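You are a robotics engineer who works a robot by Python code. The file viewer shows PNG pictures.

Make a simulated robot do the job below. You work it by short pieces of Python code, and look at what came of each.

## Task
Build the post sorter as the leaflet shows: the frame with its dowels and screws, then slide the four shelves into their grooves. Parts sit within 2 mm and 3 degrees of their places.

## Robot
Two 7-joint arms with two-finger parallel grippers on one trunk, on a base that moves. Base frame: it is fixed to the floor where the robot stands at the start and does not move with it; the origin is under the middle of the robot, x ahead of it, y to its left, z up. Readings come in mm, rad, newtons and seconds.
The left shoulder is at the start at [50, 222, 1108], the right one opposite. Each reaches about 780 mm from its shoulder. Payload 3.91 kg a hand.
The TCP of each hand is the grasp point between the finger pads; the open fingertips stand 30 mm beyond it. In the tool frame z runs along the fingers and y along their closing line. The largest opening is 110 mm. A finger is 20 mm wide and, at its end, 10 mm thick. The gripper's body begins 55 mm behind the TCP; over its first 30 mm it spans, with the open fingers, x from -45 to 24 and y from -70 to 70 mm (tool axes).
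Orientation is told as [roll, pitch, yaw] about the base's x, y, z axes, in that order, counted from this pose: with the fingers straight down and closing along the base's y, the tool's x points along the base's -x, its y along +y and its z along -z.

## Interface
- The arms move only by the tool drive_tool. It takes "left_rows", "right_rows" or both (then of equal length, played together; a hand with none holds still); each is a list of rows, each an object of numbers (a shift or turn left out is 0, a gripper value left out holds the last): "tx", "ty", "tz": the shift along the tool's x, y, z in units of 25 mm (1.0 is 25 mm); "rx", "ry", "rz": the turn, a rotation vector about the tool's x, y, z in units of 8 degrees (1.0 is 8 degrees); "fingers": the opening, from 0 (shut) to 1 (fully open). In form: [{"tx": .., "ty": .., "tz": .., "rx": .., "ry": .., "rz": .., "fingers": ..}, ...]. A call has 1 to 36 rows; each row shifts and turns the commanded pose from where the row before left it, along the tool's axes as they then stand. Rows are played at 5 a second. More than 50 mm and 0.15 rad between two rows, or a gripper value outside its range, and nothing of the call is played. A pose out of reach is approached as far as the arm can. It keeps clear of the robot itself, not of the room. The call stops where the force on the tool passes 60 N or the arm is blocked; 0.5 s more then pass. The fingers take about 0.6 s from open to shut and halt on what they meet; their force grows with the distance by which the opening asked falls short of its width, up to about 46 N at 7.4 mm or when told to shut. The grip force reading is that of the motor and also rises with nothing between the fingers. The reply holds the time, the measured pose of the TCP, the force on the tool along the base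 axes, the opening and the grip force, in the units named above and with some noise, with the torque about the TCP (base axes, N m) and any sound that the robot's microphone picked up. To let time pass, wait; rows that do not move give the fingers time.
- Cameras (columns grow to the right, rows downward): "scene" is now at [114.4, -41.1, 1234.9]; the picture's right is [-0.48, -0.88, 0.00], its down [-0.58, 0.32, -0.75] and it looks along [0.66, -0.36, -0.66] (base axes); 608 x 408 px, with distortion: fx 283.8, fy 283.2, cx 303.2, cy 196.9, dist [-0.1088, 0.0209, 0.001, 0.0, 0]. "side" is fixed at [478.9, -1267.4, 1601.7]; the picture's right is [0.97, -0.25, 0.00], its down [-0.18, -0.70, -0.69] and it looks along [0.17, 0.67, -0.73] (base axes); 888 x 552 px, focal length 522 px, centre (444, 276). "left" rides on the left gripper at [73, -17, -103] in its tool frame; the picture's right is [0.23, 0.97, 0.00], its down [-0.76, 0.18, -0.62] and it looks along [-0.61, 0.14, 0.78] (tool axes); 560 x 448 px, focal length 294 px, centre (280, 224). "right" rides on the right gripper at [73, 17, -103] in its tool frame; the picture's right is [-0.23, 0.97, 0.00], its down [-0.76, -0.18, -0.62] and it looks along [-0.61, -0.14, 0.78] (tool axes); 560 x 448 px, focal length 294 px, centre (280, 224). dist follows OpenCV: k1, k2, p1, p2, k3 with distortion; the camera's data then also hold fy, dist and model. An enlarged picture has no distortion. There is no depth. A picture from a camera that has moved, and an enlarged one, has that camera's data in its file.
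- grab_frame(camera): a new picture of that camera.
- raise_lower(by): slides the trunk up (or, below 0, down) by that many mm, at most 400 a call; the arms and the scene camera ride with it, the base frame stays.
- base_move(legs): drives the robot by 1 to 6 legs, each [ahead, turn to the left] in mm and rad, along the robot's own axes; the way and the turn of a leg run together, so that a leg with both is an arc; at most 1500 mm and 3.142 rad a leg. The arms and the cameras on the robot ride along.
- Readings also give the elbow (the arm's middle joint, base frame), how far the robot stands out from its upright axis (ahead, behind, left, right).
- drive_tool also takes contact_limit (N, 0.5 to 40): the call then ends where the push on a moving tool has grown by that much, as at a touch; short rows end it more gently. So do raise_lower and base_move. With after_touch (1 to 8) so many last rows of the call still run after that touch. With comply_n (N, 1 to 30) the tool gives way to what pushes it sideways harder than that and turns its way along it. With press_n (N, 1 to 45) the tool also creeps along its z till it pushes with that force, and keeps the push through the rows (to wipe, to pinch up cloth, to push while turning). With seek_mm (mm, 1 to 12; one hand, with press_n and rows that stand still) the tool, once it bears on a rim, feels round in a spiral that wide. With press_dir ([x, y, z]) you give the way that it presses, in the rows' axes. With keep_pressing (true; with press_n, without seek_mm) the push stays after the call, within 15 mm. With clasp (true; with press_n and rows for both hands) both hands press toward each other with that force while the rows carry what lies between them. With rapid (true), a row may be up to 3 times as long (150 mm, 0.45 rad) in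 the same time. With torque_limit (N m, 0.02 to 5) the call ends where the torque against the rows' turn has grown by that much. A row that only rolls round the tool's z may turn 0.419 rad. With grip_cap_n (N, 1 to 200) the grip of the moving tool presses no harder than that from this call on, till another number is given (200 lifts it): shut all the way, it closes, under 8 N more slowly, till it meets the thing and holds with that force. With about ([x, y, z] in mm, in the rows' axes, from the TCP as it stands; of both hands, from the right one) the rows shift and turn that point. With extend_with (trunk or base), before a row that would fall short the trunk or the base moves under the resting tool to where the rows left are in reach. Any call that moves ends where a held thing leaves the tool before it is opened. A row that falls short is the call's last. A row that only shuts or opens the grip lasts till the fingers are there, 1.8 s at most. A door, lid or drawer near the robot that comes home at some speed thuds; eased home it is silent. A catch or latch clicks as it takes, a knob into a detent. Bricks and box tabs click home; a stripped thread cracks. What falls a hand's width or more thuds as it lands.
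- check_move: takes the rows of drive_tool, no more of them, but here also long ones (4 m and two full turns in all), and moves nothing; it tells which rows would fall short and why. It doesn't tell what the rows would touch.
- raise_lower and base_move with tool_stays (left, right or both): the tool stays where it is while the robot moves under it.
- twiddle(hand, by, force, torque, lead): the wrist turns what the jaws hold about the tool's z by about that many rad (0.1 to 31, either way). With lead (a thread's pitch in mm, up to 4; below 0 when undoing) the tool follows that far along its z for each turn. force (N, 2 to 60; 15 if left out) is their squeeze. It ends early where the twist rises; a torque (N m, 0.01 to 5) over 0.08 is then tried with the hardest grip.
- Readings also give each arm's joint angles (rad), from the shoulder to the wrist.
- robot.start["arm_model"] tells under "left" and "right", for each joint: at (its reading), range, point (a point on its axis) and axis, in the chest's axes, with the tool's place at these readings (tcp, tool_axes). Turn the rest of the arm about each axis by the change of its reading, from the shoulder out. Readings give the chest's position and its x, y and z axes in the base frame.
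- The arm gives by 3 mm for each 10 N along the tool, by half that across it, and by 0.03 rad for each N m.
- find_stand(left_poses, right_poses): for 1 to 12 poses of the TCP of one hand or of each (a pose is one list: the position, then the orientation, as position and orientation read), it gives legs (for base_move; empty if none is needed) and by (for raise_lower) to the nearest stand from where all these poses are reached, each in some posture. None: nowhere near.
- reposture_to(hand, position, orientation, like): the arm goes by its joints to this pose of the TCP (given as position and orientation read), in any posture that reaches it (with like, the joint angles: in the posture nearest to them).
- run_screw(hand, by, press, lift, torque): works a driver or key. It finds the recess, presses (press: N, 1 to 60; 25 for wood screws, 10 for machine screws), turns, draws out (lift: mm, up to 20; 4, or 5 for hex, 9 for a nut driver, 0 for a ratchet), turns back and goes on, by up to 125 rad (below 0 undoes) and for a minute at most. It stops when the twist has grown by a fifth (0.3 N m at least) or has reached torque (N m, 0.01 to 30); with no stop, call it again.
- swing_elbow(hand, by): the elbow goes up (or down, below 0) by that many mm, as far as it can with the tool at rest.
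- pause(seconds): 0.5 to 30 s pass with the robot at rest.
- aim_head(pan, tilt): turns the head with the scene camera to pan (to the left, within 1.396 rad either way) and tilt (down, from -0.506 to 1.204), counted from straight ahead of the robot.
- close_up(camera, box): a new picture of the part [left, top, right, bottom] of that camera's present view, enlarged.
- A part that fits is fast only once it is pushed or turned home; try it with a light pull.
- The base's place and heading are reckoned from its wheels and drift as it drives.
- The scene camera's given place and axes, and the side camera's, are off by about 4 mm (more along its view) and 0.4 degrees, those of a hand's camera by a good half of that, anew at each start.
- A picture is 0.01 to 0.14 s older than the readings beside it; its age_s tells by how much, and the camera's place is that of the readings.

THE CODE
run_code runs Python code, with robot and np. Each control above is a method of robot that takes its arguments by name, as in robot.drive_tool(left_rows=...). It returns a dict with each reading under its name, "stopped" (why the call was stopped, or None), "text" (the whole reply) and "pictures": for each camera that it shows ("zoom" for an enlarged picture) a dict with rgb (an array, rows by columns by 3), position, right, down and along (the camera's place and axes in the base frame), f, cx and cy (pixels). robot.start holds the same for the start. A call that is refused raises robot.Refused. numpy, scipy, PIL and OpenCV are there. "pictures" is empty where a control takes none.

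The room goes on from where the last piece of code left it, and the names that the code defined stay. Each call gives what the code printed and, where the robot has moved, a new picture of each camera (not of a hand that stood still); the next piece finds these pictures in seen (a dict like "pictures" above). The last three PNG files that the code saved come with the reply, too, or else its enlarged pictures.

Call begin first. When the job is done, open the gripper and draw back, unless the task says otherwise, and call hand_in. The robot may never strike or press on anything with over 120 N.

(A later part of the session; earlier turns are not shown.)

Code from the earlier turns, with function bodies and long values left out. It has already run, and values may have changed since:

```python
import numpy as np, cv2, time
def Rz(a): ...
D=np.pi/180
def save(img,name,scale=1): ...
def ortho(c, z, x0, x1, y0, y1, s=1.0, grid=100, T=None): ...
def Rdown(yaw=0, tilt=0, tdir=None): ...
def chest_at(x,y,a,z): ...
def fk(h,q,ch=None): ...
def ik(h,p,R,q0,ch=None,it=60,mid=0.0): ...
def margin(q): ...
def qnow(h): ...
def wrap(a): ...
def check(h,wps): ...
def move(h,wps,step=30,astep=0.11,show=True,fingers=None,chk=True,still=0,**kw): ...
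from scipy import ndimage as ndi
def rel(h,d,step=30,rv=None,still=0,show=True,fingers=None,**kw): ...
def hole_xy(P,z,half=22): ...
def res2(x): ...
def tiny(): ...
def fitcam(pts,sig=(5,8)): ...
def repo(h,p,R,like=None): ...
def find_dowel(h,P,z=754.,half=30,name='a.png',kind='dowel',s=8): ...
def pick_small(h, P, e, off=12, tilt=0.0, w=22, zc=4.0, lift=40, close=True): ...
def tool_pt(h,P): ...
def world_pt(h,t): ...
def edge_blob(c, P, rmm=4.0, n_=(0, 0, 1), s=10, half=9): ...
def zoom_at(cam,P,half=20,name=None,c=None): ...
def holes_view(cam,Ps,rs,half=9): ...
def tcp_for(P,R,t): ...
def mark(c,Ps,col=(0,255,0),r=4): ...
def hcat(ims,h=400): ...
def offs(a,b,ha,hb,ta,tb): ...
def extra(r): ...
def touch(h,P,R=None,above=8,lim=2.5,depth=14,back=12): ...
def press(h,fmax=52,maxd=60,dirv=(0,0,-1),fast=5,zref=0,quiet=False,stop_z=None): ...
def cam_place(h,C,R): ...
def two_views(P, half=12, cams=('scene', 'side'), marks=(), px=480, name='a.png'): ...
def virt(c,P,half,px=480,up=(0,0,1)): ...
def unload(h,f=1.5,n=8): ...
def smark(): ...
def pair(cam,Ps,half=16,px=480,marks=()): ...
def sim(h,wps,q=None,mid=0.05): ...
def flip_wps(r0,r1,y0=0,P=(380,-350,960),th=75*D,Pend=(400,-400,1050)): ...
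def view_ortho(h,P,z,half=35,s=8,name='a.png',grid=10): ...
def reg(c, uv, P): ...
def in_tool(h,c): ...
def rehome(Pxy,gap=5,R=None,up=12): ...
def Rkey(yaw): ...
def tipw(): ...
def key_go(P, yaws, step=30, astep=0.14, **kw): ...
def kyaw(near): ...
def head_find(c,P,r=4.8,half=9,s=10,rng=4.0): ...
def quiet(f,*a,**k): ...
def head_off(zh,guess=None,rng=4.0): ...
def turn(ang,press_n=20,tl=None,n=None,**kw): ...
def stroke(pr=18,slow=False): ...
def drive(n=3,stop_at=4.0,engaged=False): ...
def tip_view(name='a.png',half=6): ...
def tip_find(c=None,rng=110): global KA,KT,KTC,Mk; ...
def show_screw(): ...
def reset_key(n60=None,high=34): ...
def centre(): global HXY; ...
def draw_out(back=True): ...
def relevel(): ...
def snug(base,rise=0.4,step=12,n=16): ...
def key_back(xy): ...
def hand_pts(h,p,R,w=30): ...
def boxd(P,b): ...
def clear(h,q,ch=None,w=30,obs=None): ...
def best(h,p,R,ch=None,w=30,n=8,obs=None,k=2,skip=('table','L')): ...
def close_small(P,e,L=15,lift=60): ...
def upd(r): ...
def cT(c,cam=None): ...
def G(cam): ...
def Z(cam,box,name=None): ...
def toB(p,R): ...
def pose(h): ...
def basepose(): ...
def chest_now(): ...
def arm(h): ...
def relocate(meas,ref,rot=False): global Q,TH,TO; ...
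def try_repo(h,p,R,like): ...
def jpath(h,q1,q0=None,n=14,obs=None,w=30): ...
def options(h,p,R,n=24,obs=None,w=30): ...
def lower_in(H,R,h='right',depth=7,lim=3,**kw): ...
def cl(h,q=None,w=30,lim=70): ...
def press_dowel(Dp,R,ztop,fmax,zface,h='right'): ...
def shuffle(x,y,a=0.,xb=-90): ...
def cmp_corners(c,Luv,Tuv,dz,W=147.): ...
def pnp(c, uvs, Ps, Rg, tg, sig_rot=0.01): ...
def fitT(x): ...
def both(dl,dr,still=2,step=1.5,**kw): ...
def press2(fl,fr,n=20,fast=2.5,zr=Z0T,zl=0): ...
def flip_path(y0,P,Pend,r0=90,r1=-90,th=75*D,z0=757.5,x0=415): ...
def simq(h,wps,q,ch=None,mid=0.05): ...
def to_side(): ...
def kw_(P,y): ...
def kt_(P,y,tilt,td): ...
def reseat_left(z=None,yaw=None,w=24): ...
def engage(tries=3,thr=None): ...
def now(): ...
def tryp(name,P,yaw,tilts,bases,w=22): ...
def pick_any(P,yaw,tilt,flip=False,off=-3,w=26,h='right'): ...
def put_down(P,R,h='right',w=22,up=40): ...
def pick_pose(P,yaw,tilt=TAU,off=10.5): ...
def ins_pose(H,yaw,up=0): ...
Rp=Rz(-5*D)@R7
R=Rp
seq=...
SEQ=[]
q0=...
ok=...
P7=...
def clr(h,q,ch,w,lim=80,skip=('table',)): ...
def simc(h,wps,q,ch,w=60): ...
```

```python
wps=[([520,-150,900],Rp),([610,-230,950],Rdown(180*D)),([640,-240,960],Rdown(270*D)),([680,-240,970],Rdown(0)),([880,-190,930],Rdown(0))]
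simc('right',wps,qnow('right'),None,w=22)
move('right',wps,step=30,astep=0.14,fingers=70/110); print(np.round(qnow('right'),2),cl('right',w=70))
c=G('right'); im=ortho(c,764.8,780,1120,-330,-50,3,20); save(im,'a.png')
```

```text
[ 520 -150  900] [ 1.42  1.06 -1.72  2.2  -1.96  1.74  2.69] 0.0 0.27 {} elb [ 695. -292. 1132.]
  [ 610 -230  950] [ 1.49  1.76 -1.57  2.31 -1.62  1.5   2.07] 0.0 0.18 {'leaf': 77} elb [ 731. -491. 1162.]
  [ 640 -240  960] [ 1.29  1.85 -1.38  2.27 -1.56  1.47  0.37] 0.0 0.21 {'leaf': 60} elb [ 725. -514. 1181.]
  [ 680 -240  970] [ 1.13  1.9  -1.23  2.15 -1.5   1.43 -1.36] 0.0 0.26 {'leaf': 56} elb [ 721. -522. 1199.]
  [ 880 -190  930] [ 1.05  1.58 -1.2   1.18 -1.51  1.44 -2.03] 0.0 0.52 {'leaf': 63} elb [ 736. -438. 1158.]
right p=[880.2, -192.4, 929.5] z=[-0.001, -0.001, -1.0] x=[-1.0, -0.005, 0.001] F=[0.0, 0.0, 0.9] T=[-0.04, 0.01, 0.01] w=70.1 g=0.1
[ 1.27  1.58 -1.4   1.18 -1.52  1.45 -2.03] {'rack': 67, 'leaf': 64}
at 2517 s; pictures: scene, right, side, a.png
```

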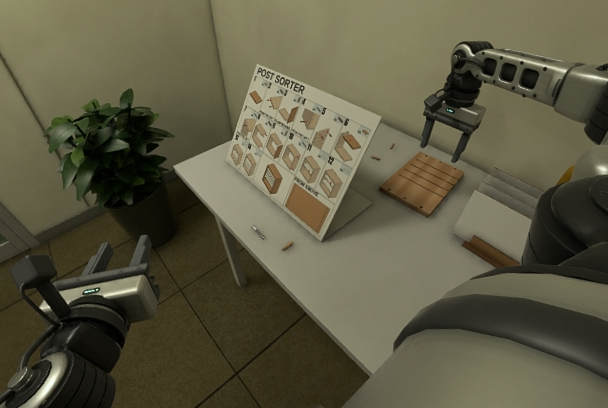

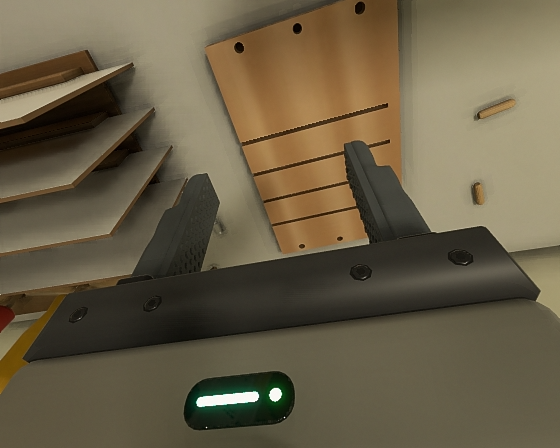

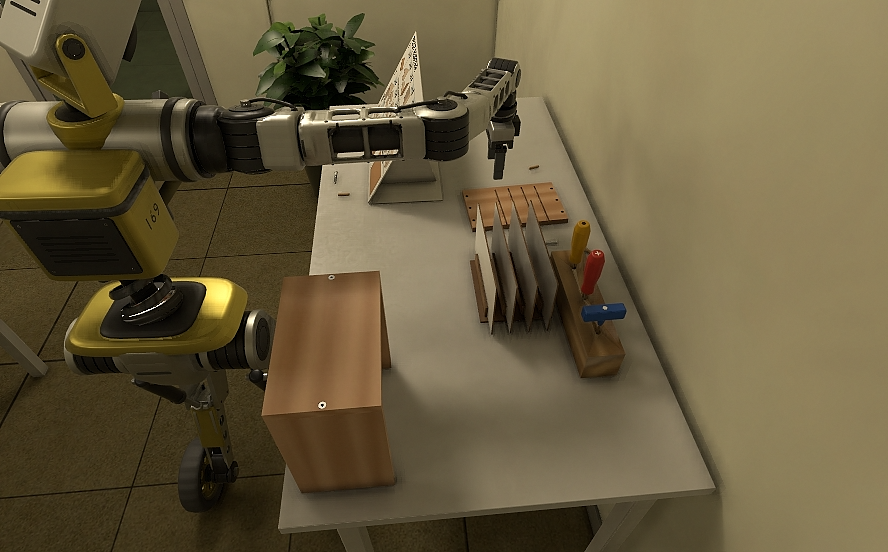

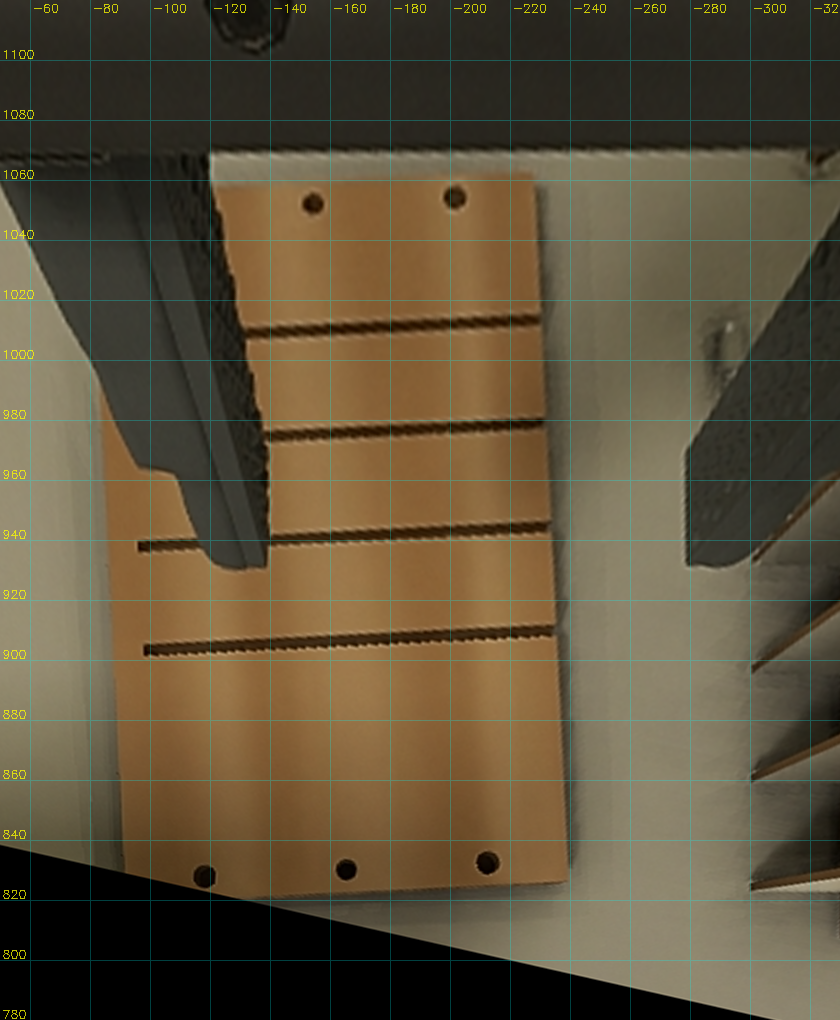

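```python
Ra=Rdown(2.85*D)
move('right',[([923,-161,830],Ra),([923,-161,803],Ra)],step=15,show=False)
r=rel('right',[0,0,-14],step=2,contact_limit=4)
r=move('right',[([921,-165,pose('right')[0][2]],Ra)],step=1.5,press_n=14); z0=pose('right')[0][2]
r=move('right',[([905,-208,z0],Rdown(0)),([860,-209,z0],Rdown(0))],step=8,press_n=14); print(cl('right',w=70))
c=G('scene'); im=ortho(c,764.8,480,1100,-450,-20,1.5,50); save(im,'a.png')
```

```text
STOP stopped in row 7 (right hand): the force on the tool changed by as much as was asked; the commanded pose now lies on the row's line, as far along as the tool got
right p=[923.1, -159.1, 794.3] z=[0.004, 0.004, -1.0] x=[-0.999, -0.045, -0.004] F=[0.2, 0.5, 0.7] T=[-0.02, 0.02, -0.01] w=70.1 g=0.1
right p=[920.1, -163.6, 794.3] z=[0.003, -0.001, -1.0] x=[-0.999, -0.047, -0.003] F=[1.8, 4.9, 13.3] T=[-0.17, 0.07, -0.06] w=69.5 g=0.1
right p=[865.5, -210.8, 795.4] z=[0.005, 0.001, -1.0] x=[-1.0, -0.006, -0.005] F=[5.4, 0.8, 14.6] T=[-0.26, 0.0, 0.11] w=69.9 g=0.1
{'table': 15, 'rack': 25, 'leaf': 63}
at 2525 s; pictures: scene, right, side, a.png
```

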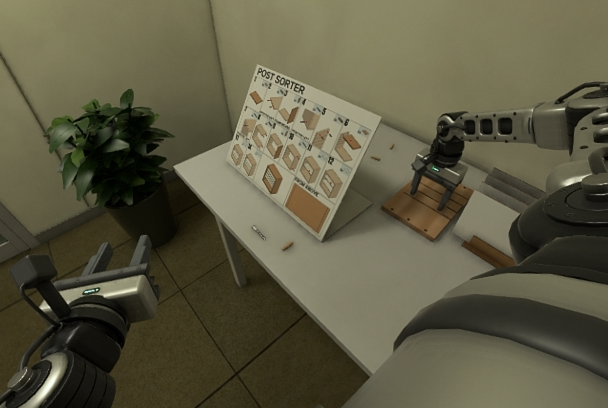

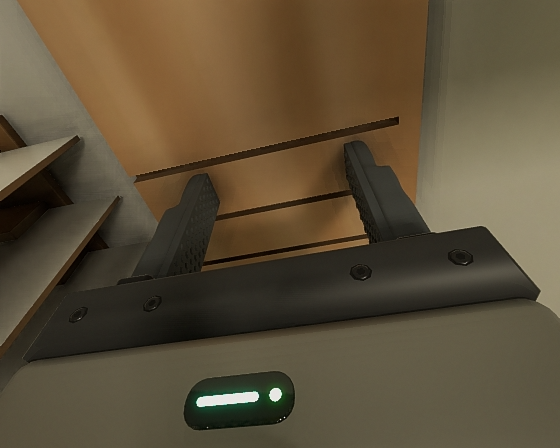

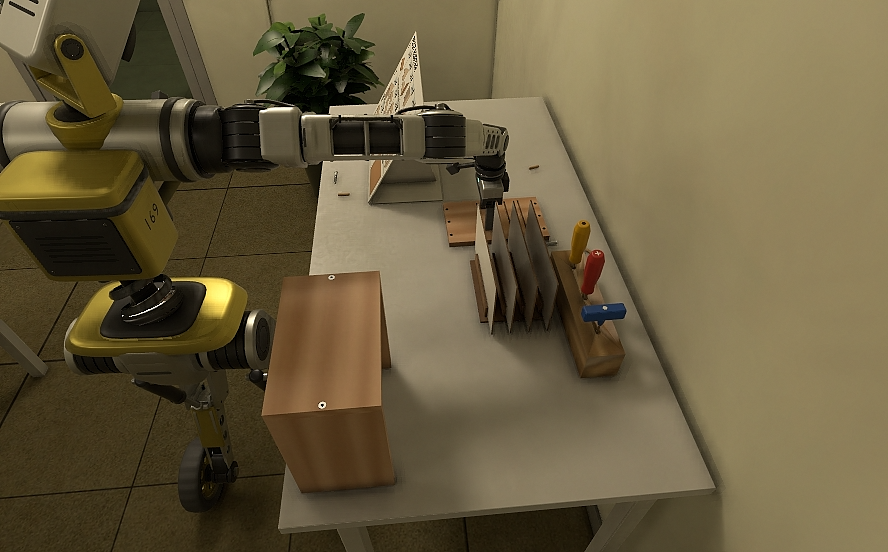

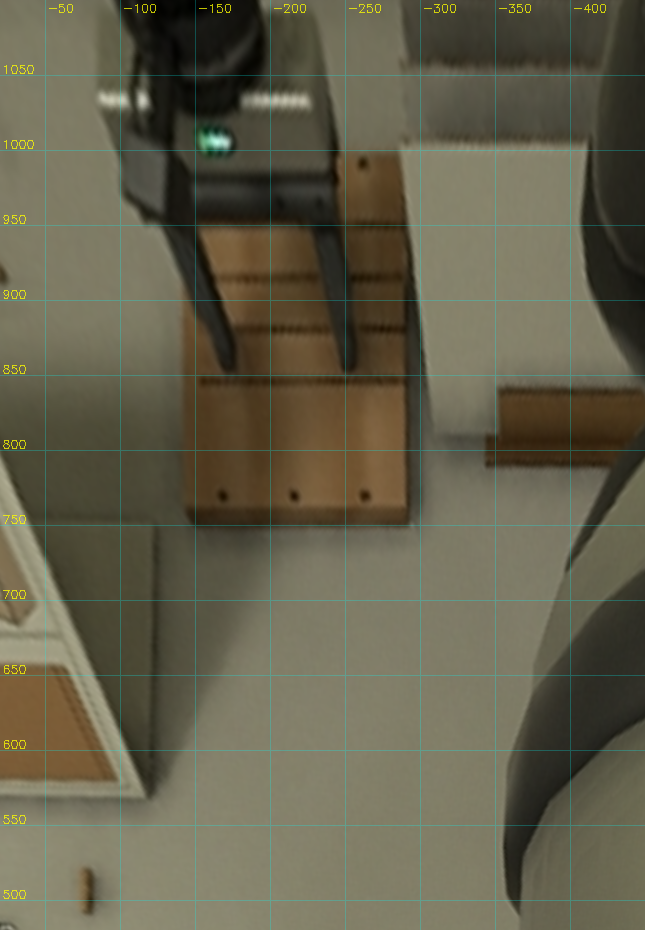

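```python
z0=pose('right')[0][2]
r=move('right',[([760,-210,z0],Rdown(0)),([660,-212,z0],Rdown(0))],step=10,press_n=14); print(cl('right',w=70),np.round(qnow('right'),2))
z0=pose('right')[0][2]
r=move('right',[([632,-275,z0],Rdown(-5*D)),([632,-275,z0],Rdown(-45*D)),([625,-272,z0],Rdown(-90*D))],step=8,astep=0.07,press_n=14); print(cl('right',w=70),np.round(qnow('right'),2))
c=G('scene'); im=ortho(c,764.8,430,900,-480,-20,1.5,50); save(im,'a.png')
```

```text
right p=[657.8, -211.0, 795.3] z=[0.002, -0.001, -1.0] x=[-1.0, -0.005, -0.002] F=[5.2, -0.2, 13.7] T=[-0.15, -0.06, 0.08] w=70.0 g=0.1
{'table': 16, 'leaf': 27} [ 0.79  1.57 -1.41  1.96 -1.83  1.01 -1.17]
right p=[623.0, -271.9, 794.9] z=[-0.0, 0.002, -1.0] x=[-0.005, 1.0, 0.002] F=[1.6, 2.4, 16.5] T=[-0.12, 0.26, 0.25] w=69.8 g=0.1
{'table': 16, 'leaf': 57} [ 0.71  1.69 -1.48  2.19 -2.    0.91  0.6 ]
at 2537 s; pictures: scene, right, side, a.png
```

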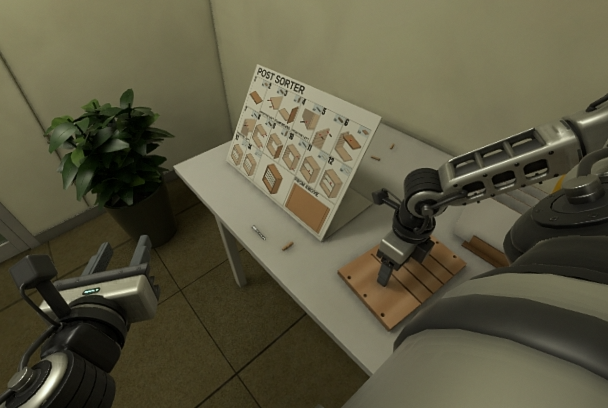

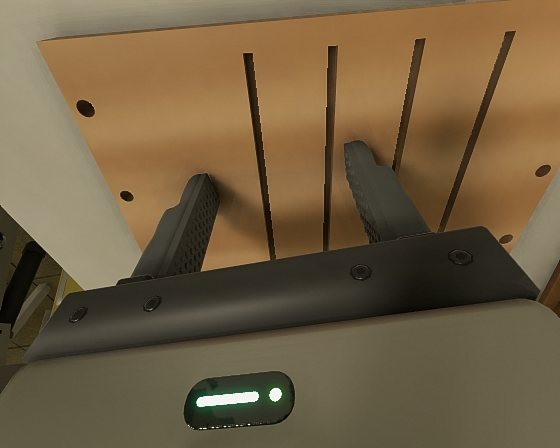

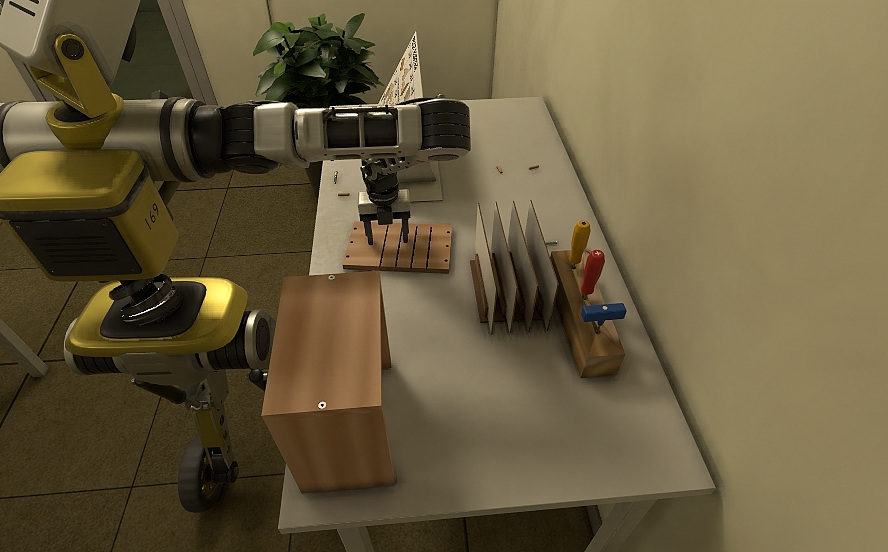

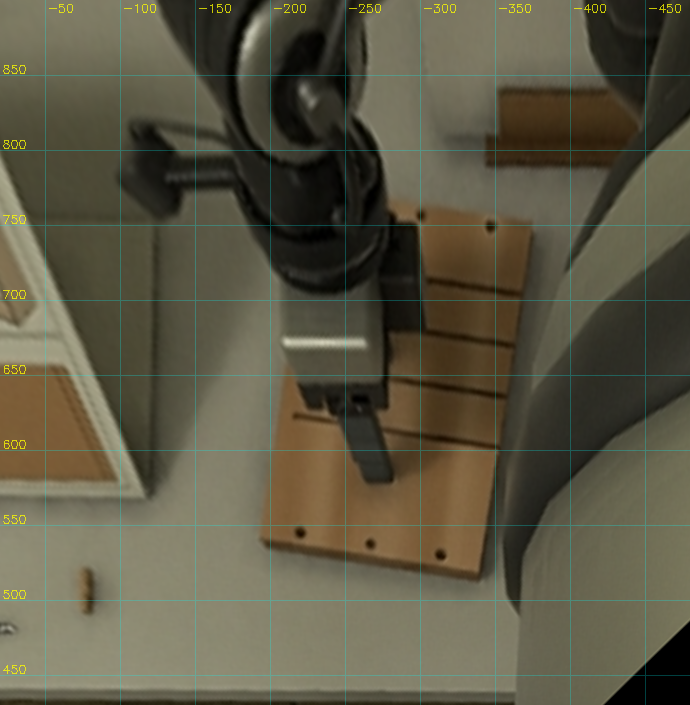

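```python
quiet(rel,'right',[0,0,12],step=4); 
move('right',[([660,-260,900],Rdown(-45*D)),([720,-230,930],Rdown(0))],step=25,astep=0.14,fingers=0.0); print(cl('right',w=0))
from scipy import optimize
def fitR(c,guess,z=764.8,s=2.0,rng=(30,30,25),name='a.png'):
    # guess: centre x,y, yaw(deg; direction of the top end)
    x0,x1,y0,y1=guess[0]-190,guess[0]+190,guess[1]-190,guess[1]+190
    im=ortho(c,z,x0,x1,y0,y1,s,0); g=im[...,0].astype(float); wood=((im[...,0].astype(float)-im[...,2])/(im[...,0]+5.)>0.45)
    dk=np.clip(cv2.GaussianBlur(g,(0,0),5*s)-cv2.GaussianBlur(g,(0,0),1.0*s),0,40)*(cv2.GaussianBlur(wood.astype(np.float32),(0,0),4*s)>0.55)
    T_=[(a,b,4.) for a in (-110.75,110.75) for b in (-47,0,47)]+[(118-d,b,1.) for d in (49,83.5,118,152.5) for b in np.arange(-68,60,12)]
    T_=np.array(T_)
    def sc(v,img):
        a=v[2]*D; X=v[0]+T_[:,0]*np.cos(a)-T_[:,1]*np.sin(a); Y=v[1]+T_[:,0]*np.sin(a)+T_[:,1]*np.cos(a)
        return -(ndi.map_coordinates(img,[(x1-X)*s,(y1-Y)*s],order=1)*T_[:,2]).sum()
    db=cv2.GaussianBlur(dk,(0,0),2*s)
    cand=[(sc((guess[0]+dx,guess[1]+dy,guess[2]+da),db),guess[0]+dx,guess[1]+dy,guess[2]+da) for dx in np.arange(-rng[0],rng[0]+1,4) for dy in np.arange(-rng[1],rng[1]+1,4) for da in np.arange(-rng[2],rng[2]+1,2.5)]
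    v=np.array(min(cand)[1:]); v=optimize.minimize(sc,v,args=(db,),method='Nelder-Mead',options=dict(initial_simplex=v+np.vstack([np.zeros(3),np.eye(3)*2]))).x
    v=optimize.minimize(sc,v,args=(dk,),method='Nelder-Mead',options=dict(initial_simplex=v+np.vstack([np.zeros(3),np.eye(3)]))).x
    im=ortho(c,z,x0,x1,y0,y1,s,50); a=v[2]*D; M=Rz(a)[:2,:2]
    cs=np.array([[118,73.5],[118,-73.5],[-118,-73.5],[-118,73.5]])@M.T+v[:2]
    cv2.polylines(im,[np.array([[(y1-p[1])*s,(x1-p[0])*s] for p in cs]).round().astype(np.int32)],True,(0,255,0),1)
    if name: save(im,name)
    print('R',np.round(v,1),'corners',np.round(cs).tolist()); return v
vR=fitR(G('scene'),(640,-280,-9)); vR2=fitR(G('right'),(640,-280,-9),name='b.png')
```

```text
right p=[721.2, -229.0, 930.9] z=[0.002, 0.005, -1.0] x=[-1.0, 0.001, -0.002] F=[0.4, -0.0, -0.5] T=[-0.02, -0.01, 0.0] w=0.1 g=34.0
{'leaf': 47}
R [ 647.1 -284.3   -9. ] corners [[775.0, -230.0], [752.0, -375.0], [519.0, -338.0], [542.0, -193.0]]
R [ 646.9 -281.8   -9. ] corners [[775.0, -228.0], [752.0, -373.0], [519.0, -336.0], [542.0, -191.0]]
at 2541 s; pictures: scene, right, side, a.png, b.png
```

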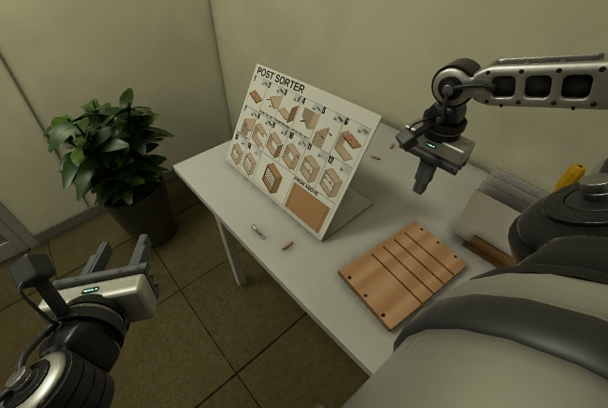

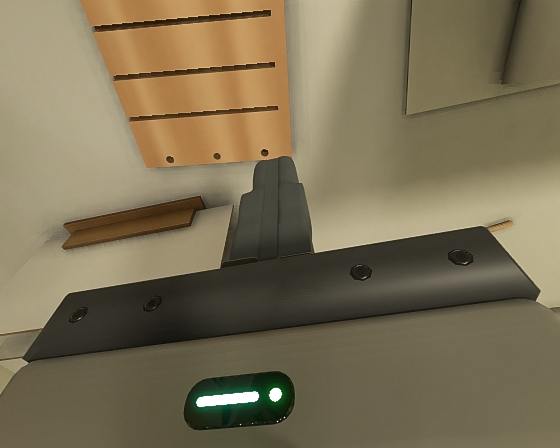

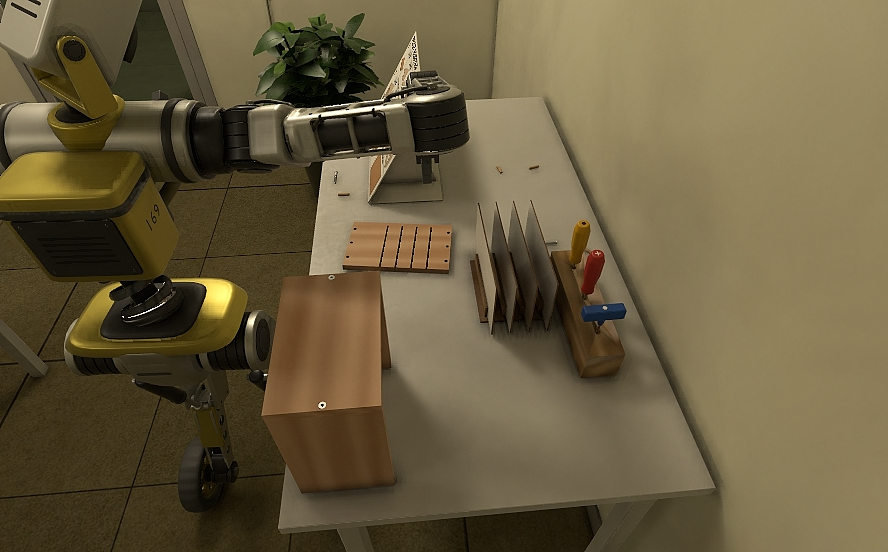

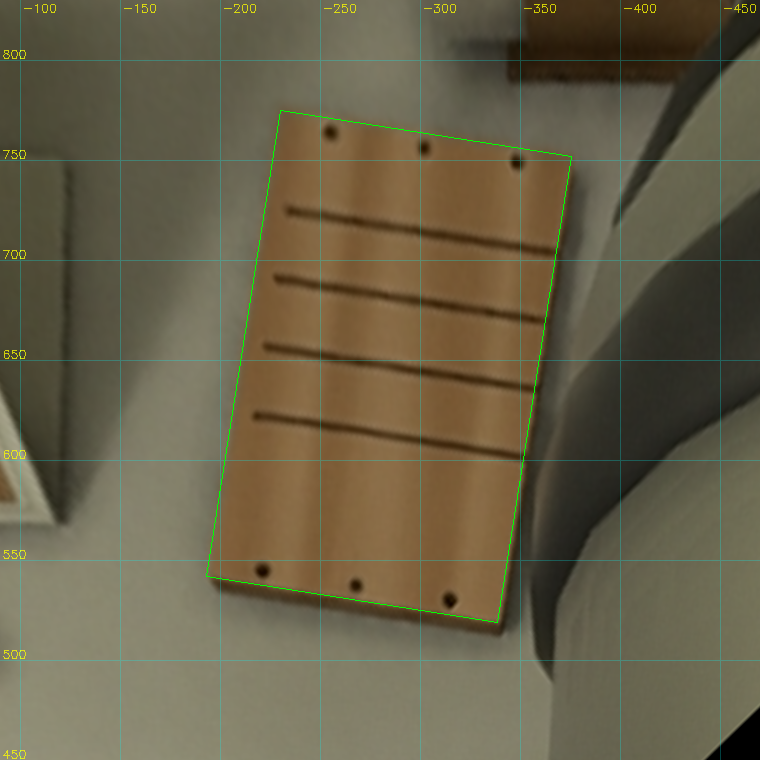

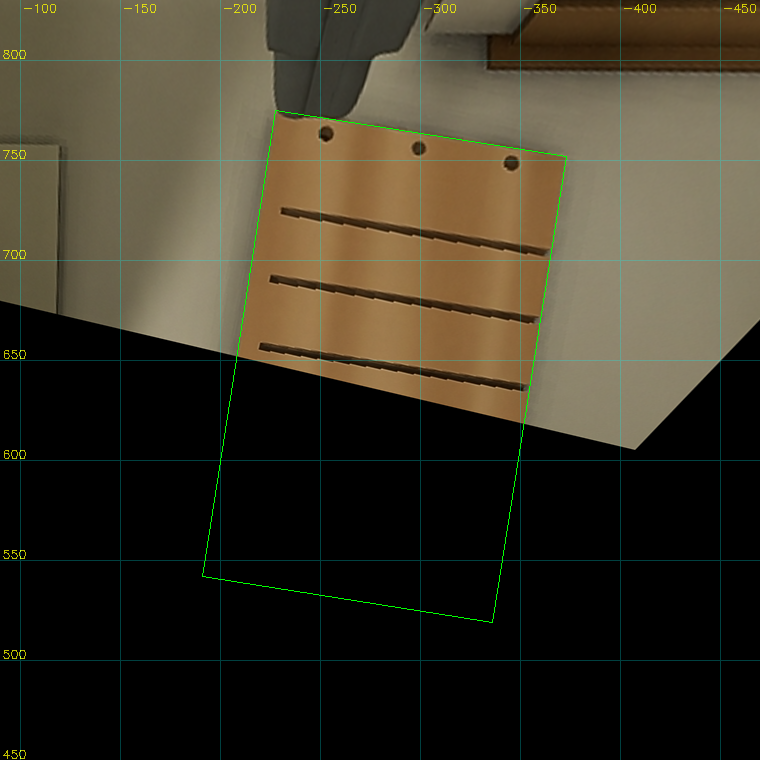

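```python
r=upd(robot.raise_lower(by=70,tool_stays='right')); print(chest_now()[0],np.round(qnow('right'),2))
def Rloc(v,a,b): return np.array(v[:2])+Rz(v[2]*D)[:2,:2]@np.array([a,b])
def arc_pts(p0,dir0,turn,length,n=8):
    pts=[np.array(p0,float)]
    for i in range(n):
        a=(dir0+turn*(i+0.5)/n)*D; pts.append(pts[-1]+length/n*np.array([np.cos(a),np.sin(a)]))
    return pts
def drag(pts,yaws,N=6,h='right',zt=794.3,tilt=0,tdir=0):
    R_=[Rdown(y*D,tilt*D,tdir*D) for y in yaws]; T_=[np.r_[p,zt-30]-30*R[:,2]+[0,0,10*np.sin(tilt*D)] for p,R in zip(pts,R_)]
    t=check(h,[(T_[0]+[0,0,40],R_[0])]+list(zip(T_,R_)))['text']
    if 'every row' not in t: print(t); return
    move(h,[(T_[0]+[0,0,40],R_[0]),(T_[0]+[0,0,9],R_[0])],step=18,show=False); print(cl(h,w=0))
    quiet(rel,h,[0,0,-14],step=2,contact_limit=3); dz=pose(h)[0][2]-T_[0][2]; print('touch dz',round(dz,1))
    quiet(rel,h,[0,0,-0.5],step=0.5,still=3,press_n=N)
    dz=pose(h)[0][2]-T_[0][2]
    move(h,[(t+[0,0,dz],R) for t,R in zip(T_[1:],R_[1:])],step=8,astep=0.07,press_n=N); print(cl(h,w=0),np.round(qnow(h),2))
    quiet(rel,h,[0,0,10],step=4); quiet(rel,h,[0,0,40],step=20)
vR=vR2
pts=arc_pts(Rloc(vR,98,-48)+[0,0],-125,-40,140); print(np.round(pts))
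simc('right',[(np.r_[pts[0],900],Rdown(-9*D)),(np.r_[pts[0],795],Rdown(-9*D)),(np.r_[pts[4],795],Rdown(-29*D)),(np.r_[pts[8],795],Rdown(-49*D))],qnow('right'),None,w=0)
```

```text
[ 213.21 -478.62 1221.9 ] [ 0.79  1.79 -1.28  1.93 -1.6   1.06 -1.44]
[[ 736. -345.]
 [ 726. -358.]
 [ 714. -371.]
 [ 701. -383.]
 [ 687. -394.]
 [ 672. -403.]
 [ 657. -411.]
 [ 641. -418.]
 [ 624. -423.]]
  [ 736. -345.  900.] [ 0.67  2.04 -1.55  2.04 -1.57  0.69 -1.46] 0.0 0.47 {'rack': 62} elb [ 708. -527. 1314.]
  [ 736. -345.  795.] [ 0.53  1.73 -1.65  1.81 -1.75  0.46 -1.28] 0.0 0.54 {'rack': 25} elb [ 734. -471. 1245.]
  [ 687. -394.  795.] [ 0.48  1.78 -1.77  2.01 -2.27  0.38 -0.42] 0.0 0.5 {'rack': 49} elb [ 731. -479. 1258.]
  [ 624. -423.  795.] [ 0.8   1.77 -2.18  2.2  -2.73  0.52  0.33] 0.0 0.13 {} elb [ 730. -494. 1244.]
at 2542 s; pictures: scene, left, side
```

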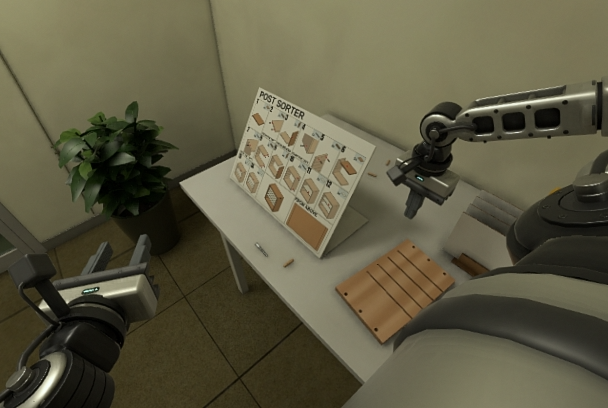

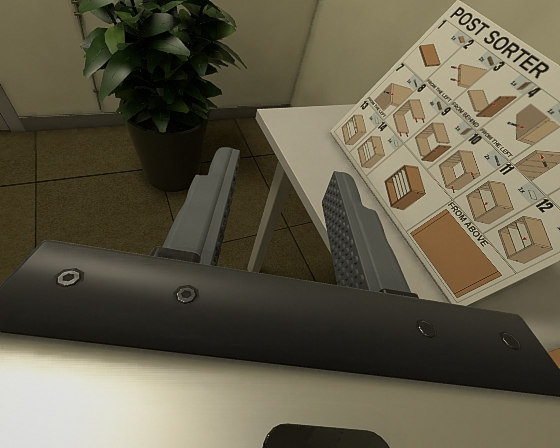

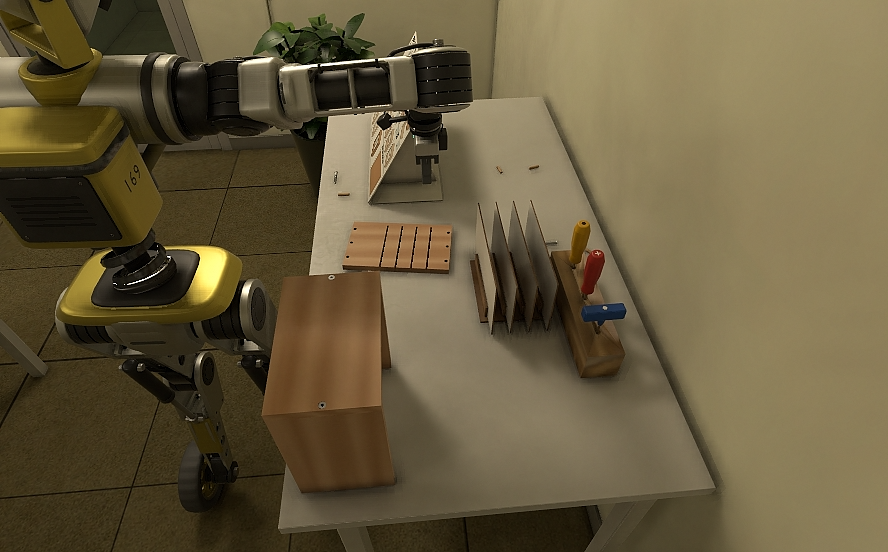

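```python
move('right',[([720,-300,900],Rdown(-9*D))],show=False)
drag(pts,np.linspace(-9,-49,9),N=6)
move('right',[([720,-300,900],Rdown(-20*D))],show=False)
vR=fitR(G('scene'),(610,-305,-40),rng=(40,40,35))
```

```text
{'table': 22, 'rack': 28}
touch dz 1.0
right p=[623.8, -418.8, 795.6] z=[0.005, 0.007, -1.0] x=[-0.654, 0.757, 0.002] F=[2.2, 1.2, 6.9] T=[0.02, -0.03, 0.04] w=0.1 g=33.9
{'table': 14} [ 0.78  1.76 -2.15  2.2  -2.74  0.53  0.35]
R [ 581.  -322.6  -38.8] corners [[719.0, -339.0], [627.0, -454.0], [443.0, -306.0], [535.0, -191.0]]
at 2556 s; pictures: scene, right, side, a.png
```

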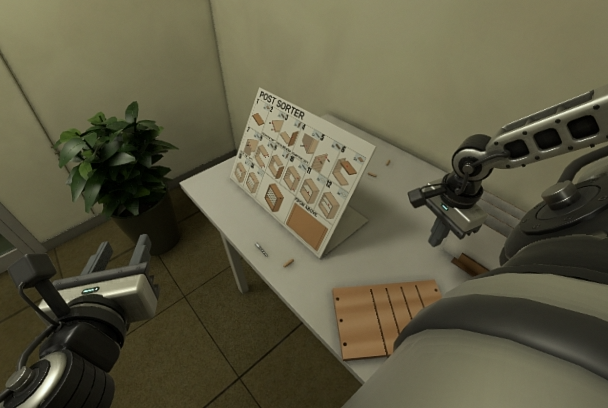

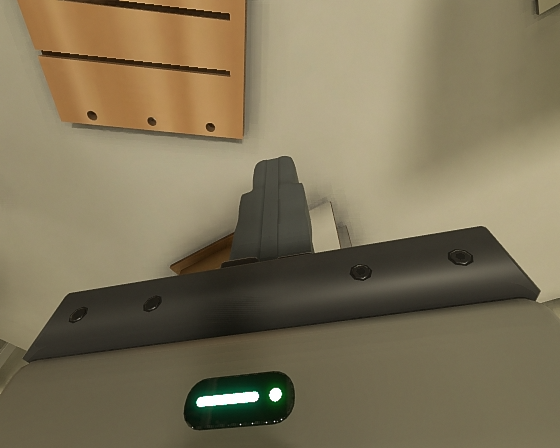

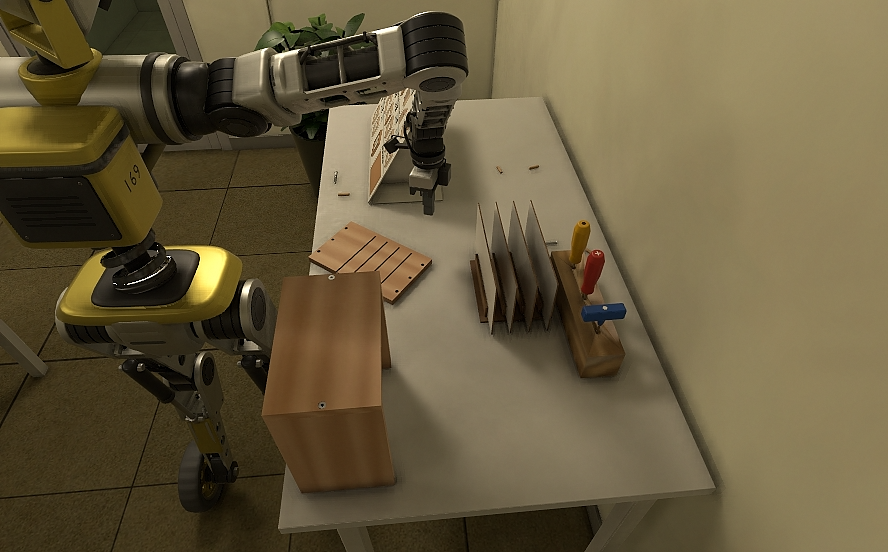

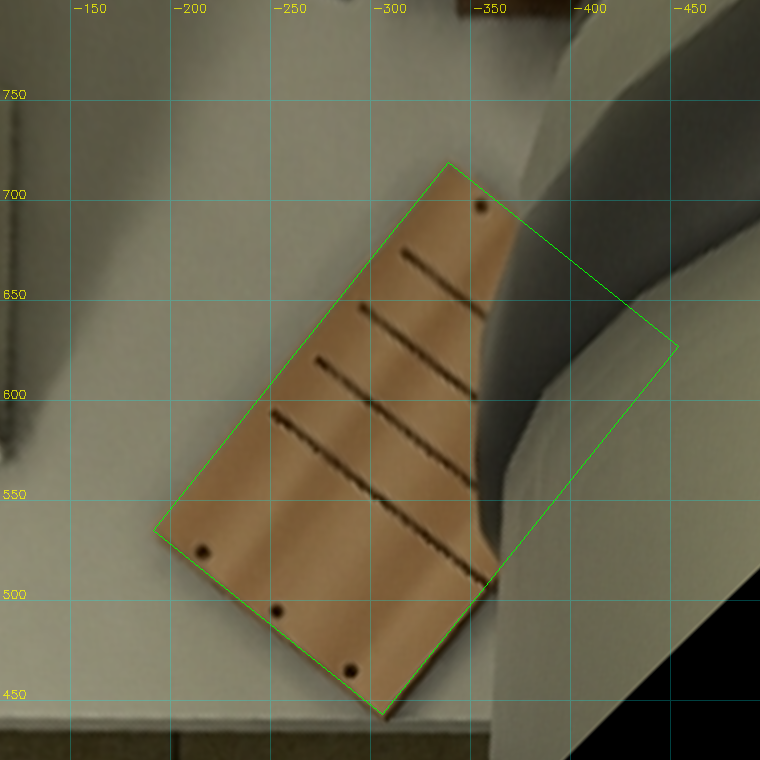

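```python
pts=arc_pts(Rloc(vR,-96,52),14,-34,140); print(np.round(pts[::4]))
move('right',[([600,-260,880],Rdown(-39*D))],show=False)
drag(pts,np.linspace(-39,-69,9),N=6)
move('right',[([720,-260,900],Rdown(-40*D))],show=False)
vR=fitR(G('scene'),(655,-322,-69),rng=(30,30,20))
```

```text
[[ 539. -222.]
 [ 608. -215.]
 [ 676. -229.]]
{'table': 21, 'leaf': 64}
touch dz 0.3
right p=[675.3, -227.9, 794.4] z=[0.0, 0.005, -1.0] x=[-0.359, 0.933, 0.005] F=[-2.4, 1.0, 4.4] T=[-0.04, 0.07, -0.04] w=0.1 g=33.2
{'table': 14, 'leaf': 14} [ 0.39  1.48 -1.18  1.79 -1.9   0.83  0.  ]
R [ 665.5 -335.1  -66.7] corners [[780.0, -414.0], [645.0, -473.0], [551.0, -256.0], [686.0, -198.0]]
at 2571 s; pictures: scene, right, side, a.png
```

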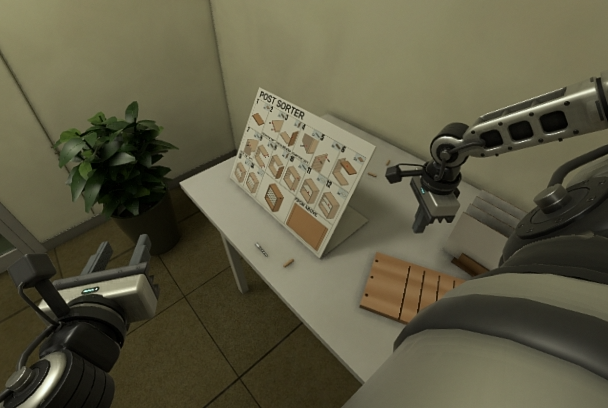

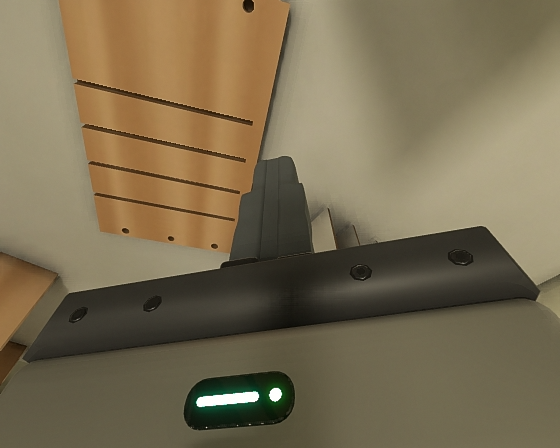

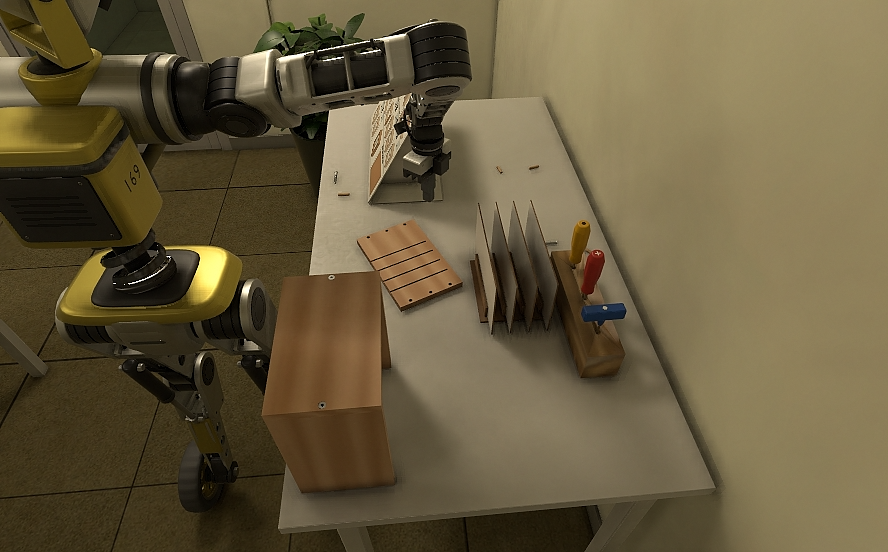

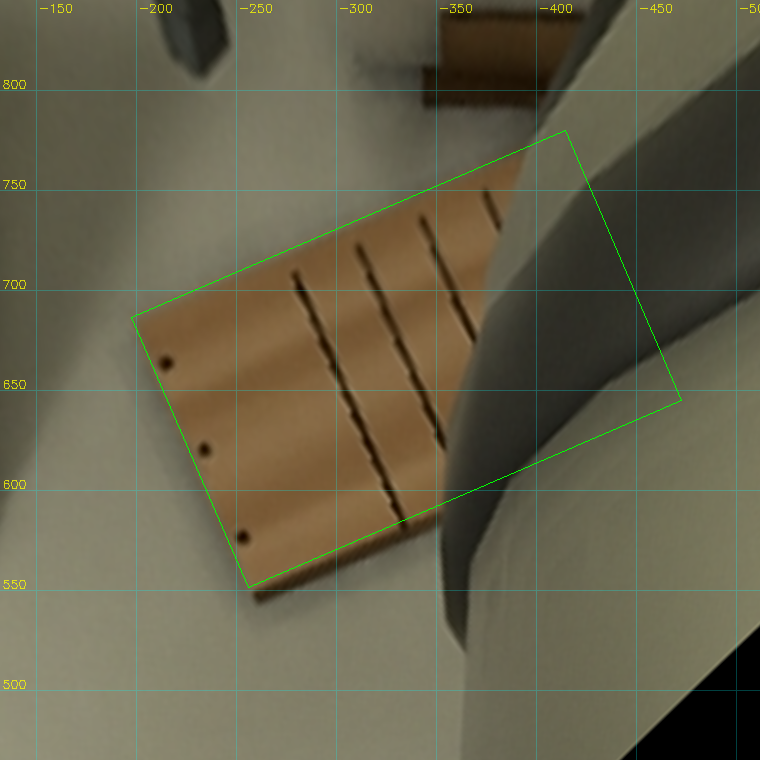

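```python
pts=arc_pts(Rloc(vR,94,25),-150,-20,108); print(np.round(pts[::4]))
simc('right',[(np.r_[pts[0],900],Rdown(0)),(np.r_[pts[0],795],Rdown(0)),(np.r_[pts[4],795],Rdown(-12*D)),(np.r_[pts[8],795],Rdown(-23*D))],qnow('right'),None,w=0)
move('right',[([715,-380,900],Rdown(0))],show=False)
drag(pts,np.linspace(0,-23,9),N=6)
move('right',[([660,-260,920],Rdown(-40*D))],show=False)
vR=fitR(G('scene'),(605,-360,-90),rng=(25,25,15)); vR2=fitR(G('right'),vR,rng=(15,15,8),name='b.png')
```

```text
[[ 726. -411.]
 [ 677. -434.]
 [ 625. -448.]]
  [ 726. -411.  900.] [ 0.36  2.16 -1.59  2.14 -1.52  0.34 -1.69] 0.0 0.38 {'rack': 71} elb [ 694. -506. 1361.]
  [ 726. -411.  795.] [ 0.32  1.8  -1.68  1.9  -2.03  0.24 -1.18] 0.0 0.44 {'rack': 37} elb [ 732. -473. 1267.]
  [ 677. -434.  795.] [ 0.7   1.83 -2.08  2.06 -2.51  0.35 -0.57] 0.0 0.35 {'rack': 77} elb [ 728. -501. 1261.]
  [ 625. -448.  795.] [ 1.    1.85 -2.42  2.2  -2.79  0.51 -0.17] 0.0 0.07 {} elb [ 724. -522. 1247.]
{'table': 23, 'rack': 39}
touch dz 1.4
right p=[625.3, -450.4, 794.7] z=[0.006, -0.004, -1.0] x=[-0.919, 0.394, -0.007] F=[1.7, 0.4, 7.3] T=[0.06, 0.04, -0.01] w=0.1 g=33.6
{'table': 15} [ 0.87  1.82 -2.32  2.2  -2.85  0.5  -0.08]
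R [ 598.5 -357.5  -86.7] corners [[679.0, -471.0], [532.0, -480.0], [518.0, -244.0], [665.0, -235.0]]
R [ 598.1 -354.   -86.7] corners [[678.0, -467.0], [532.0, -476.0], [518.0, -240.0], [665.0, -232.0]]
at 2585 s; pictures: scene, right, side, a.png, b.png
```

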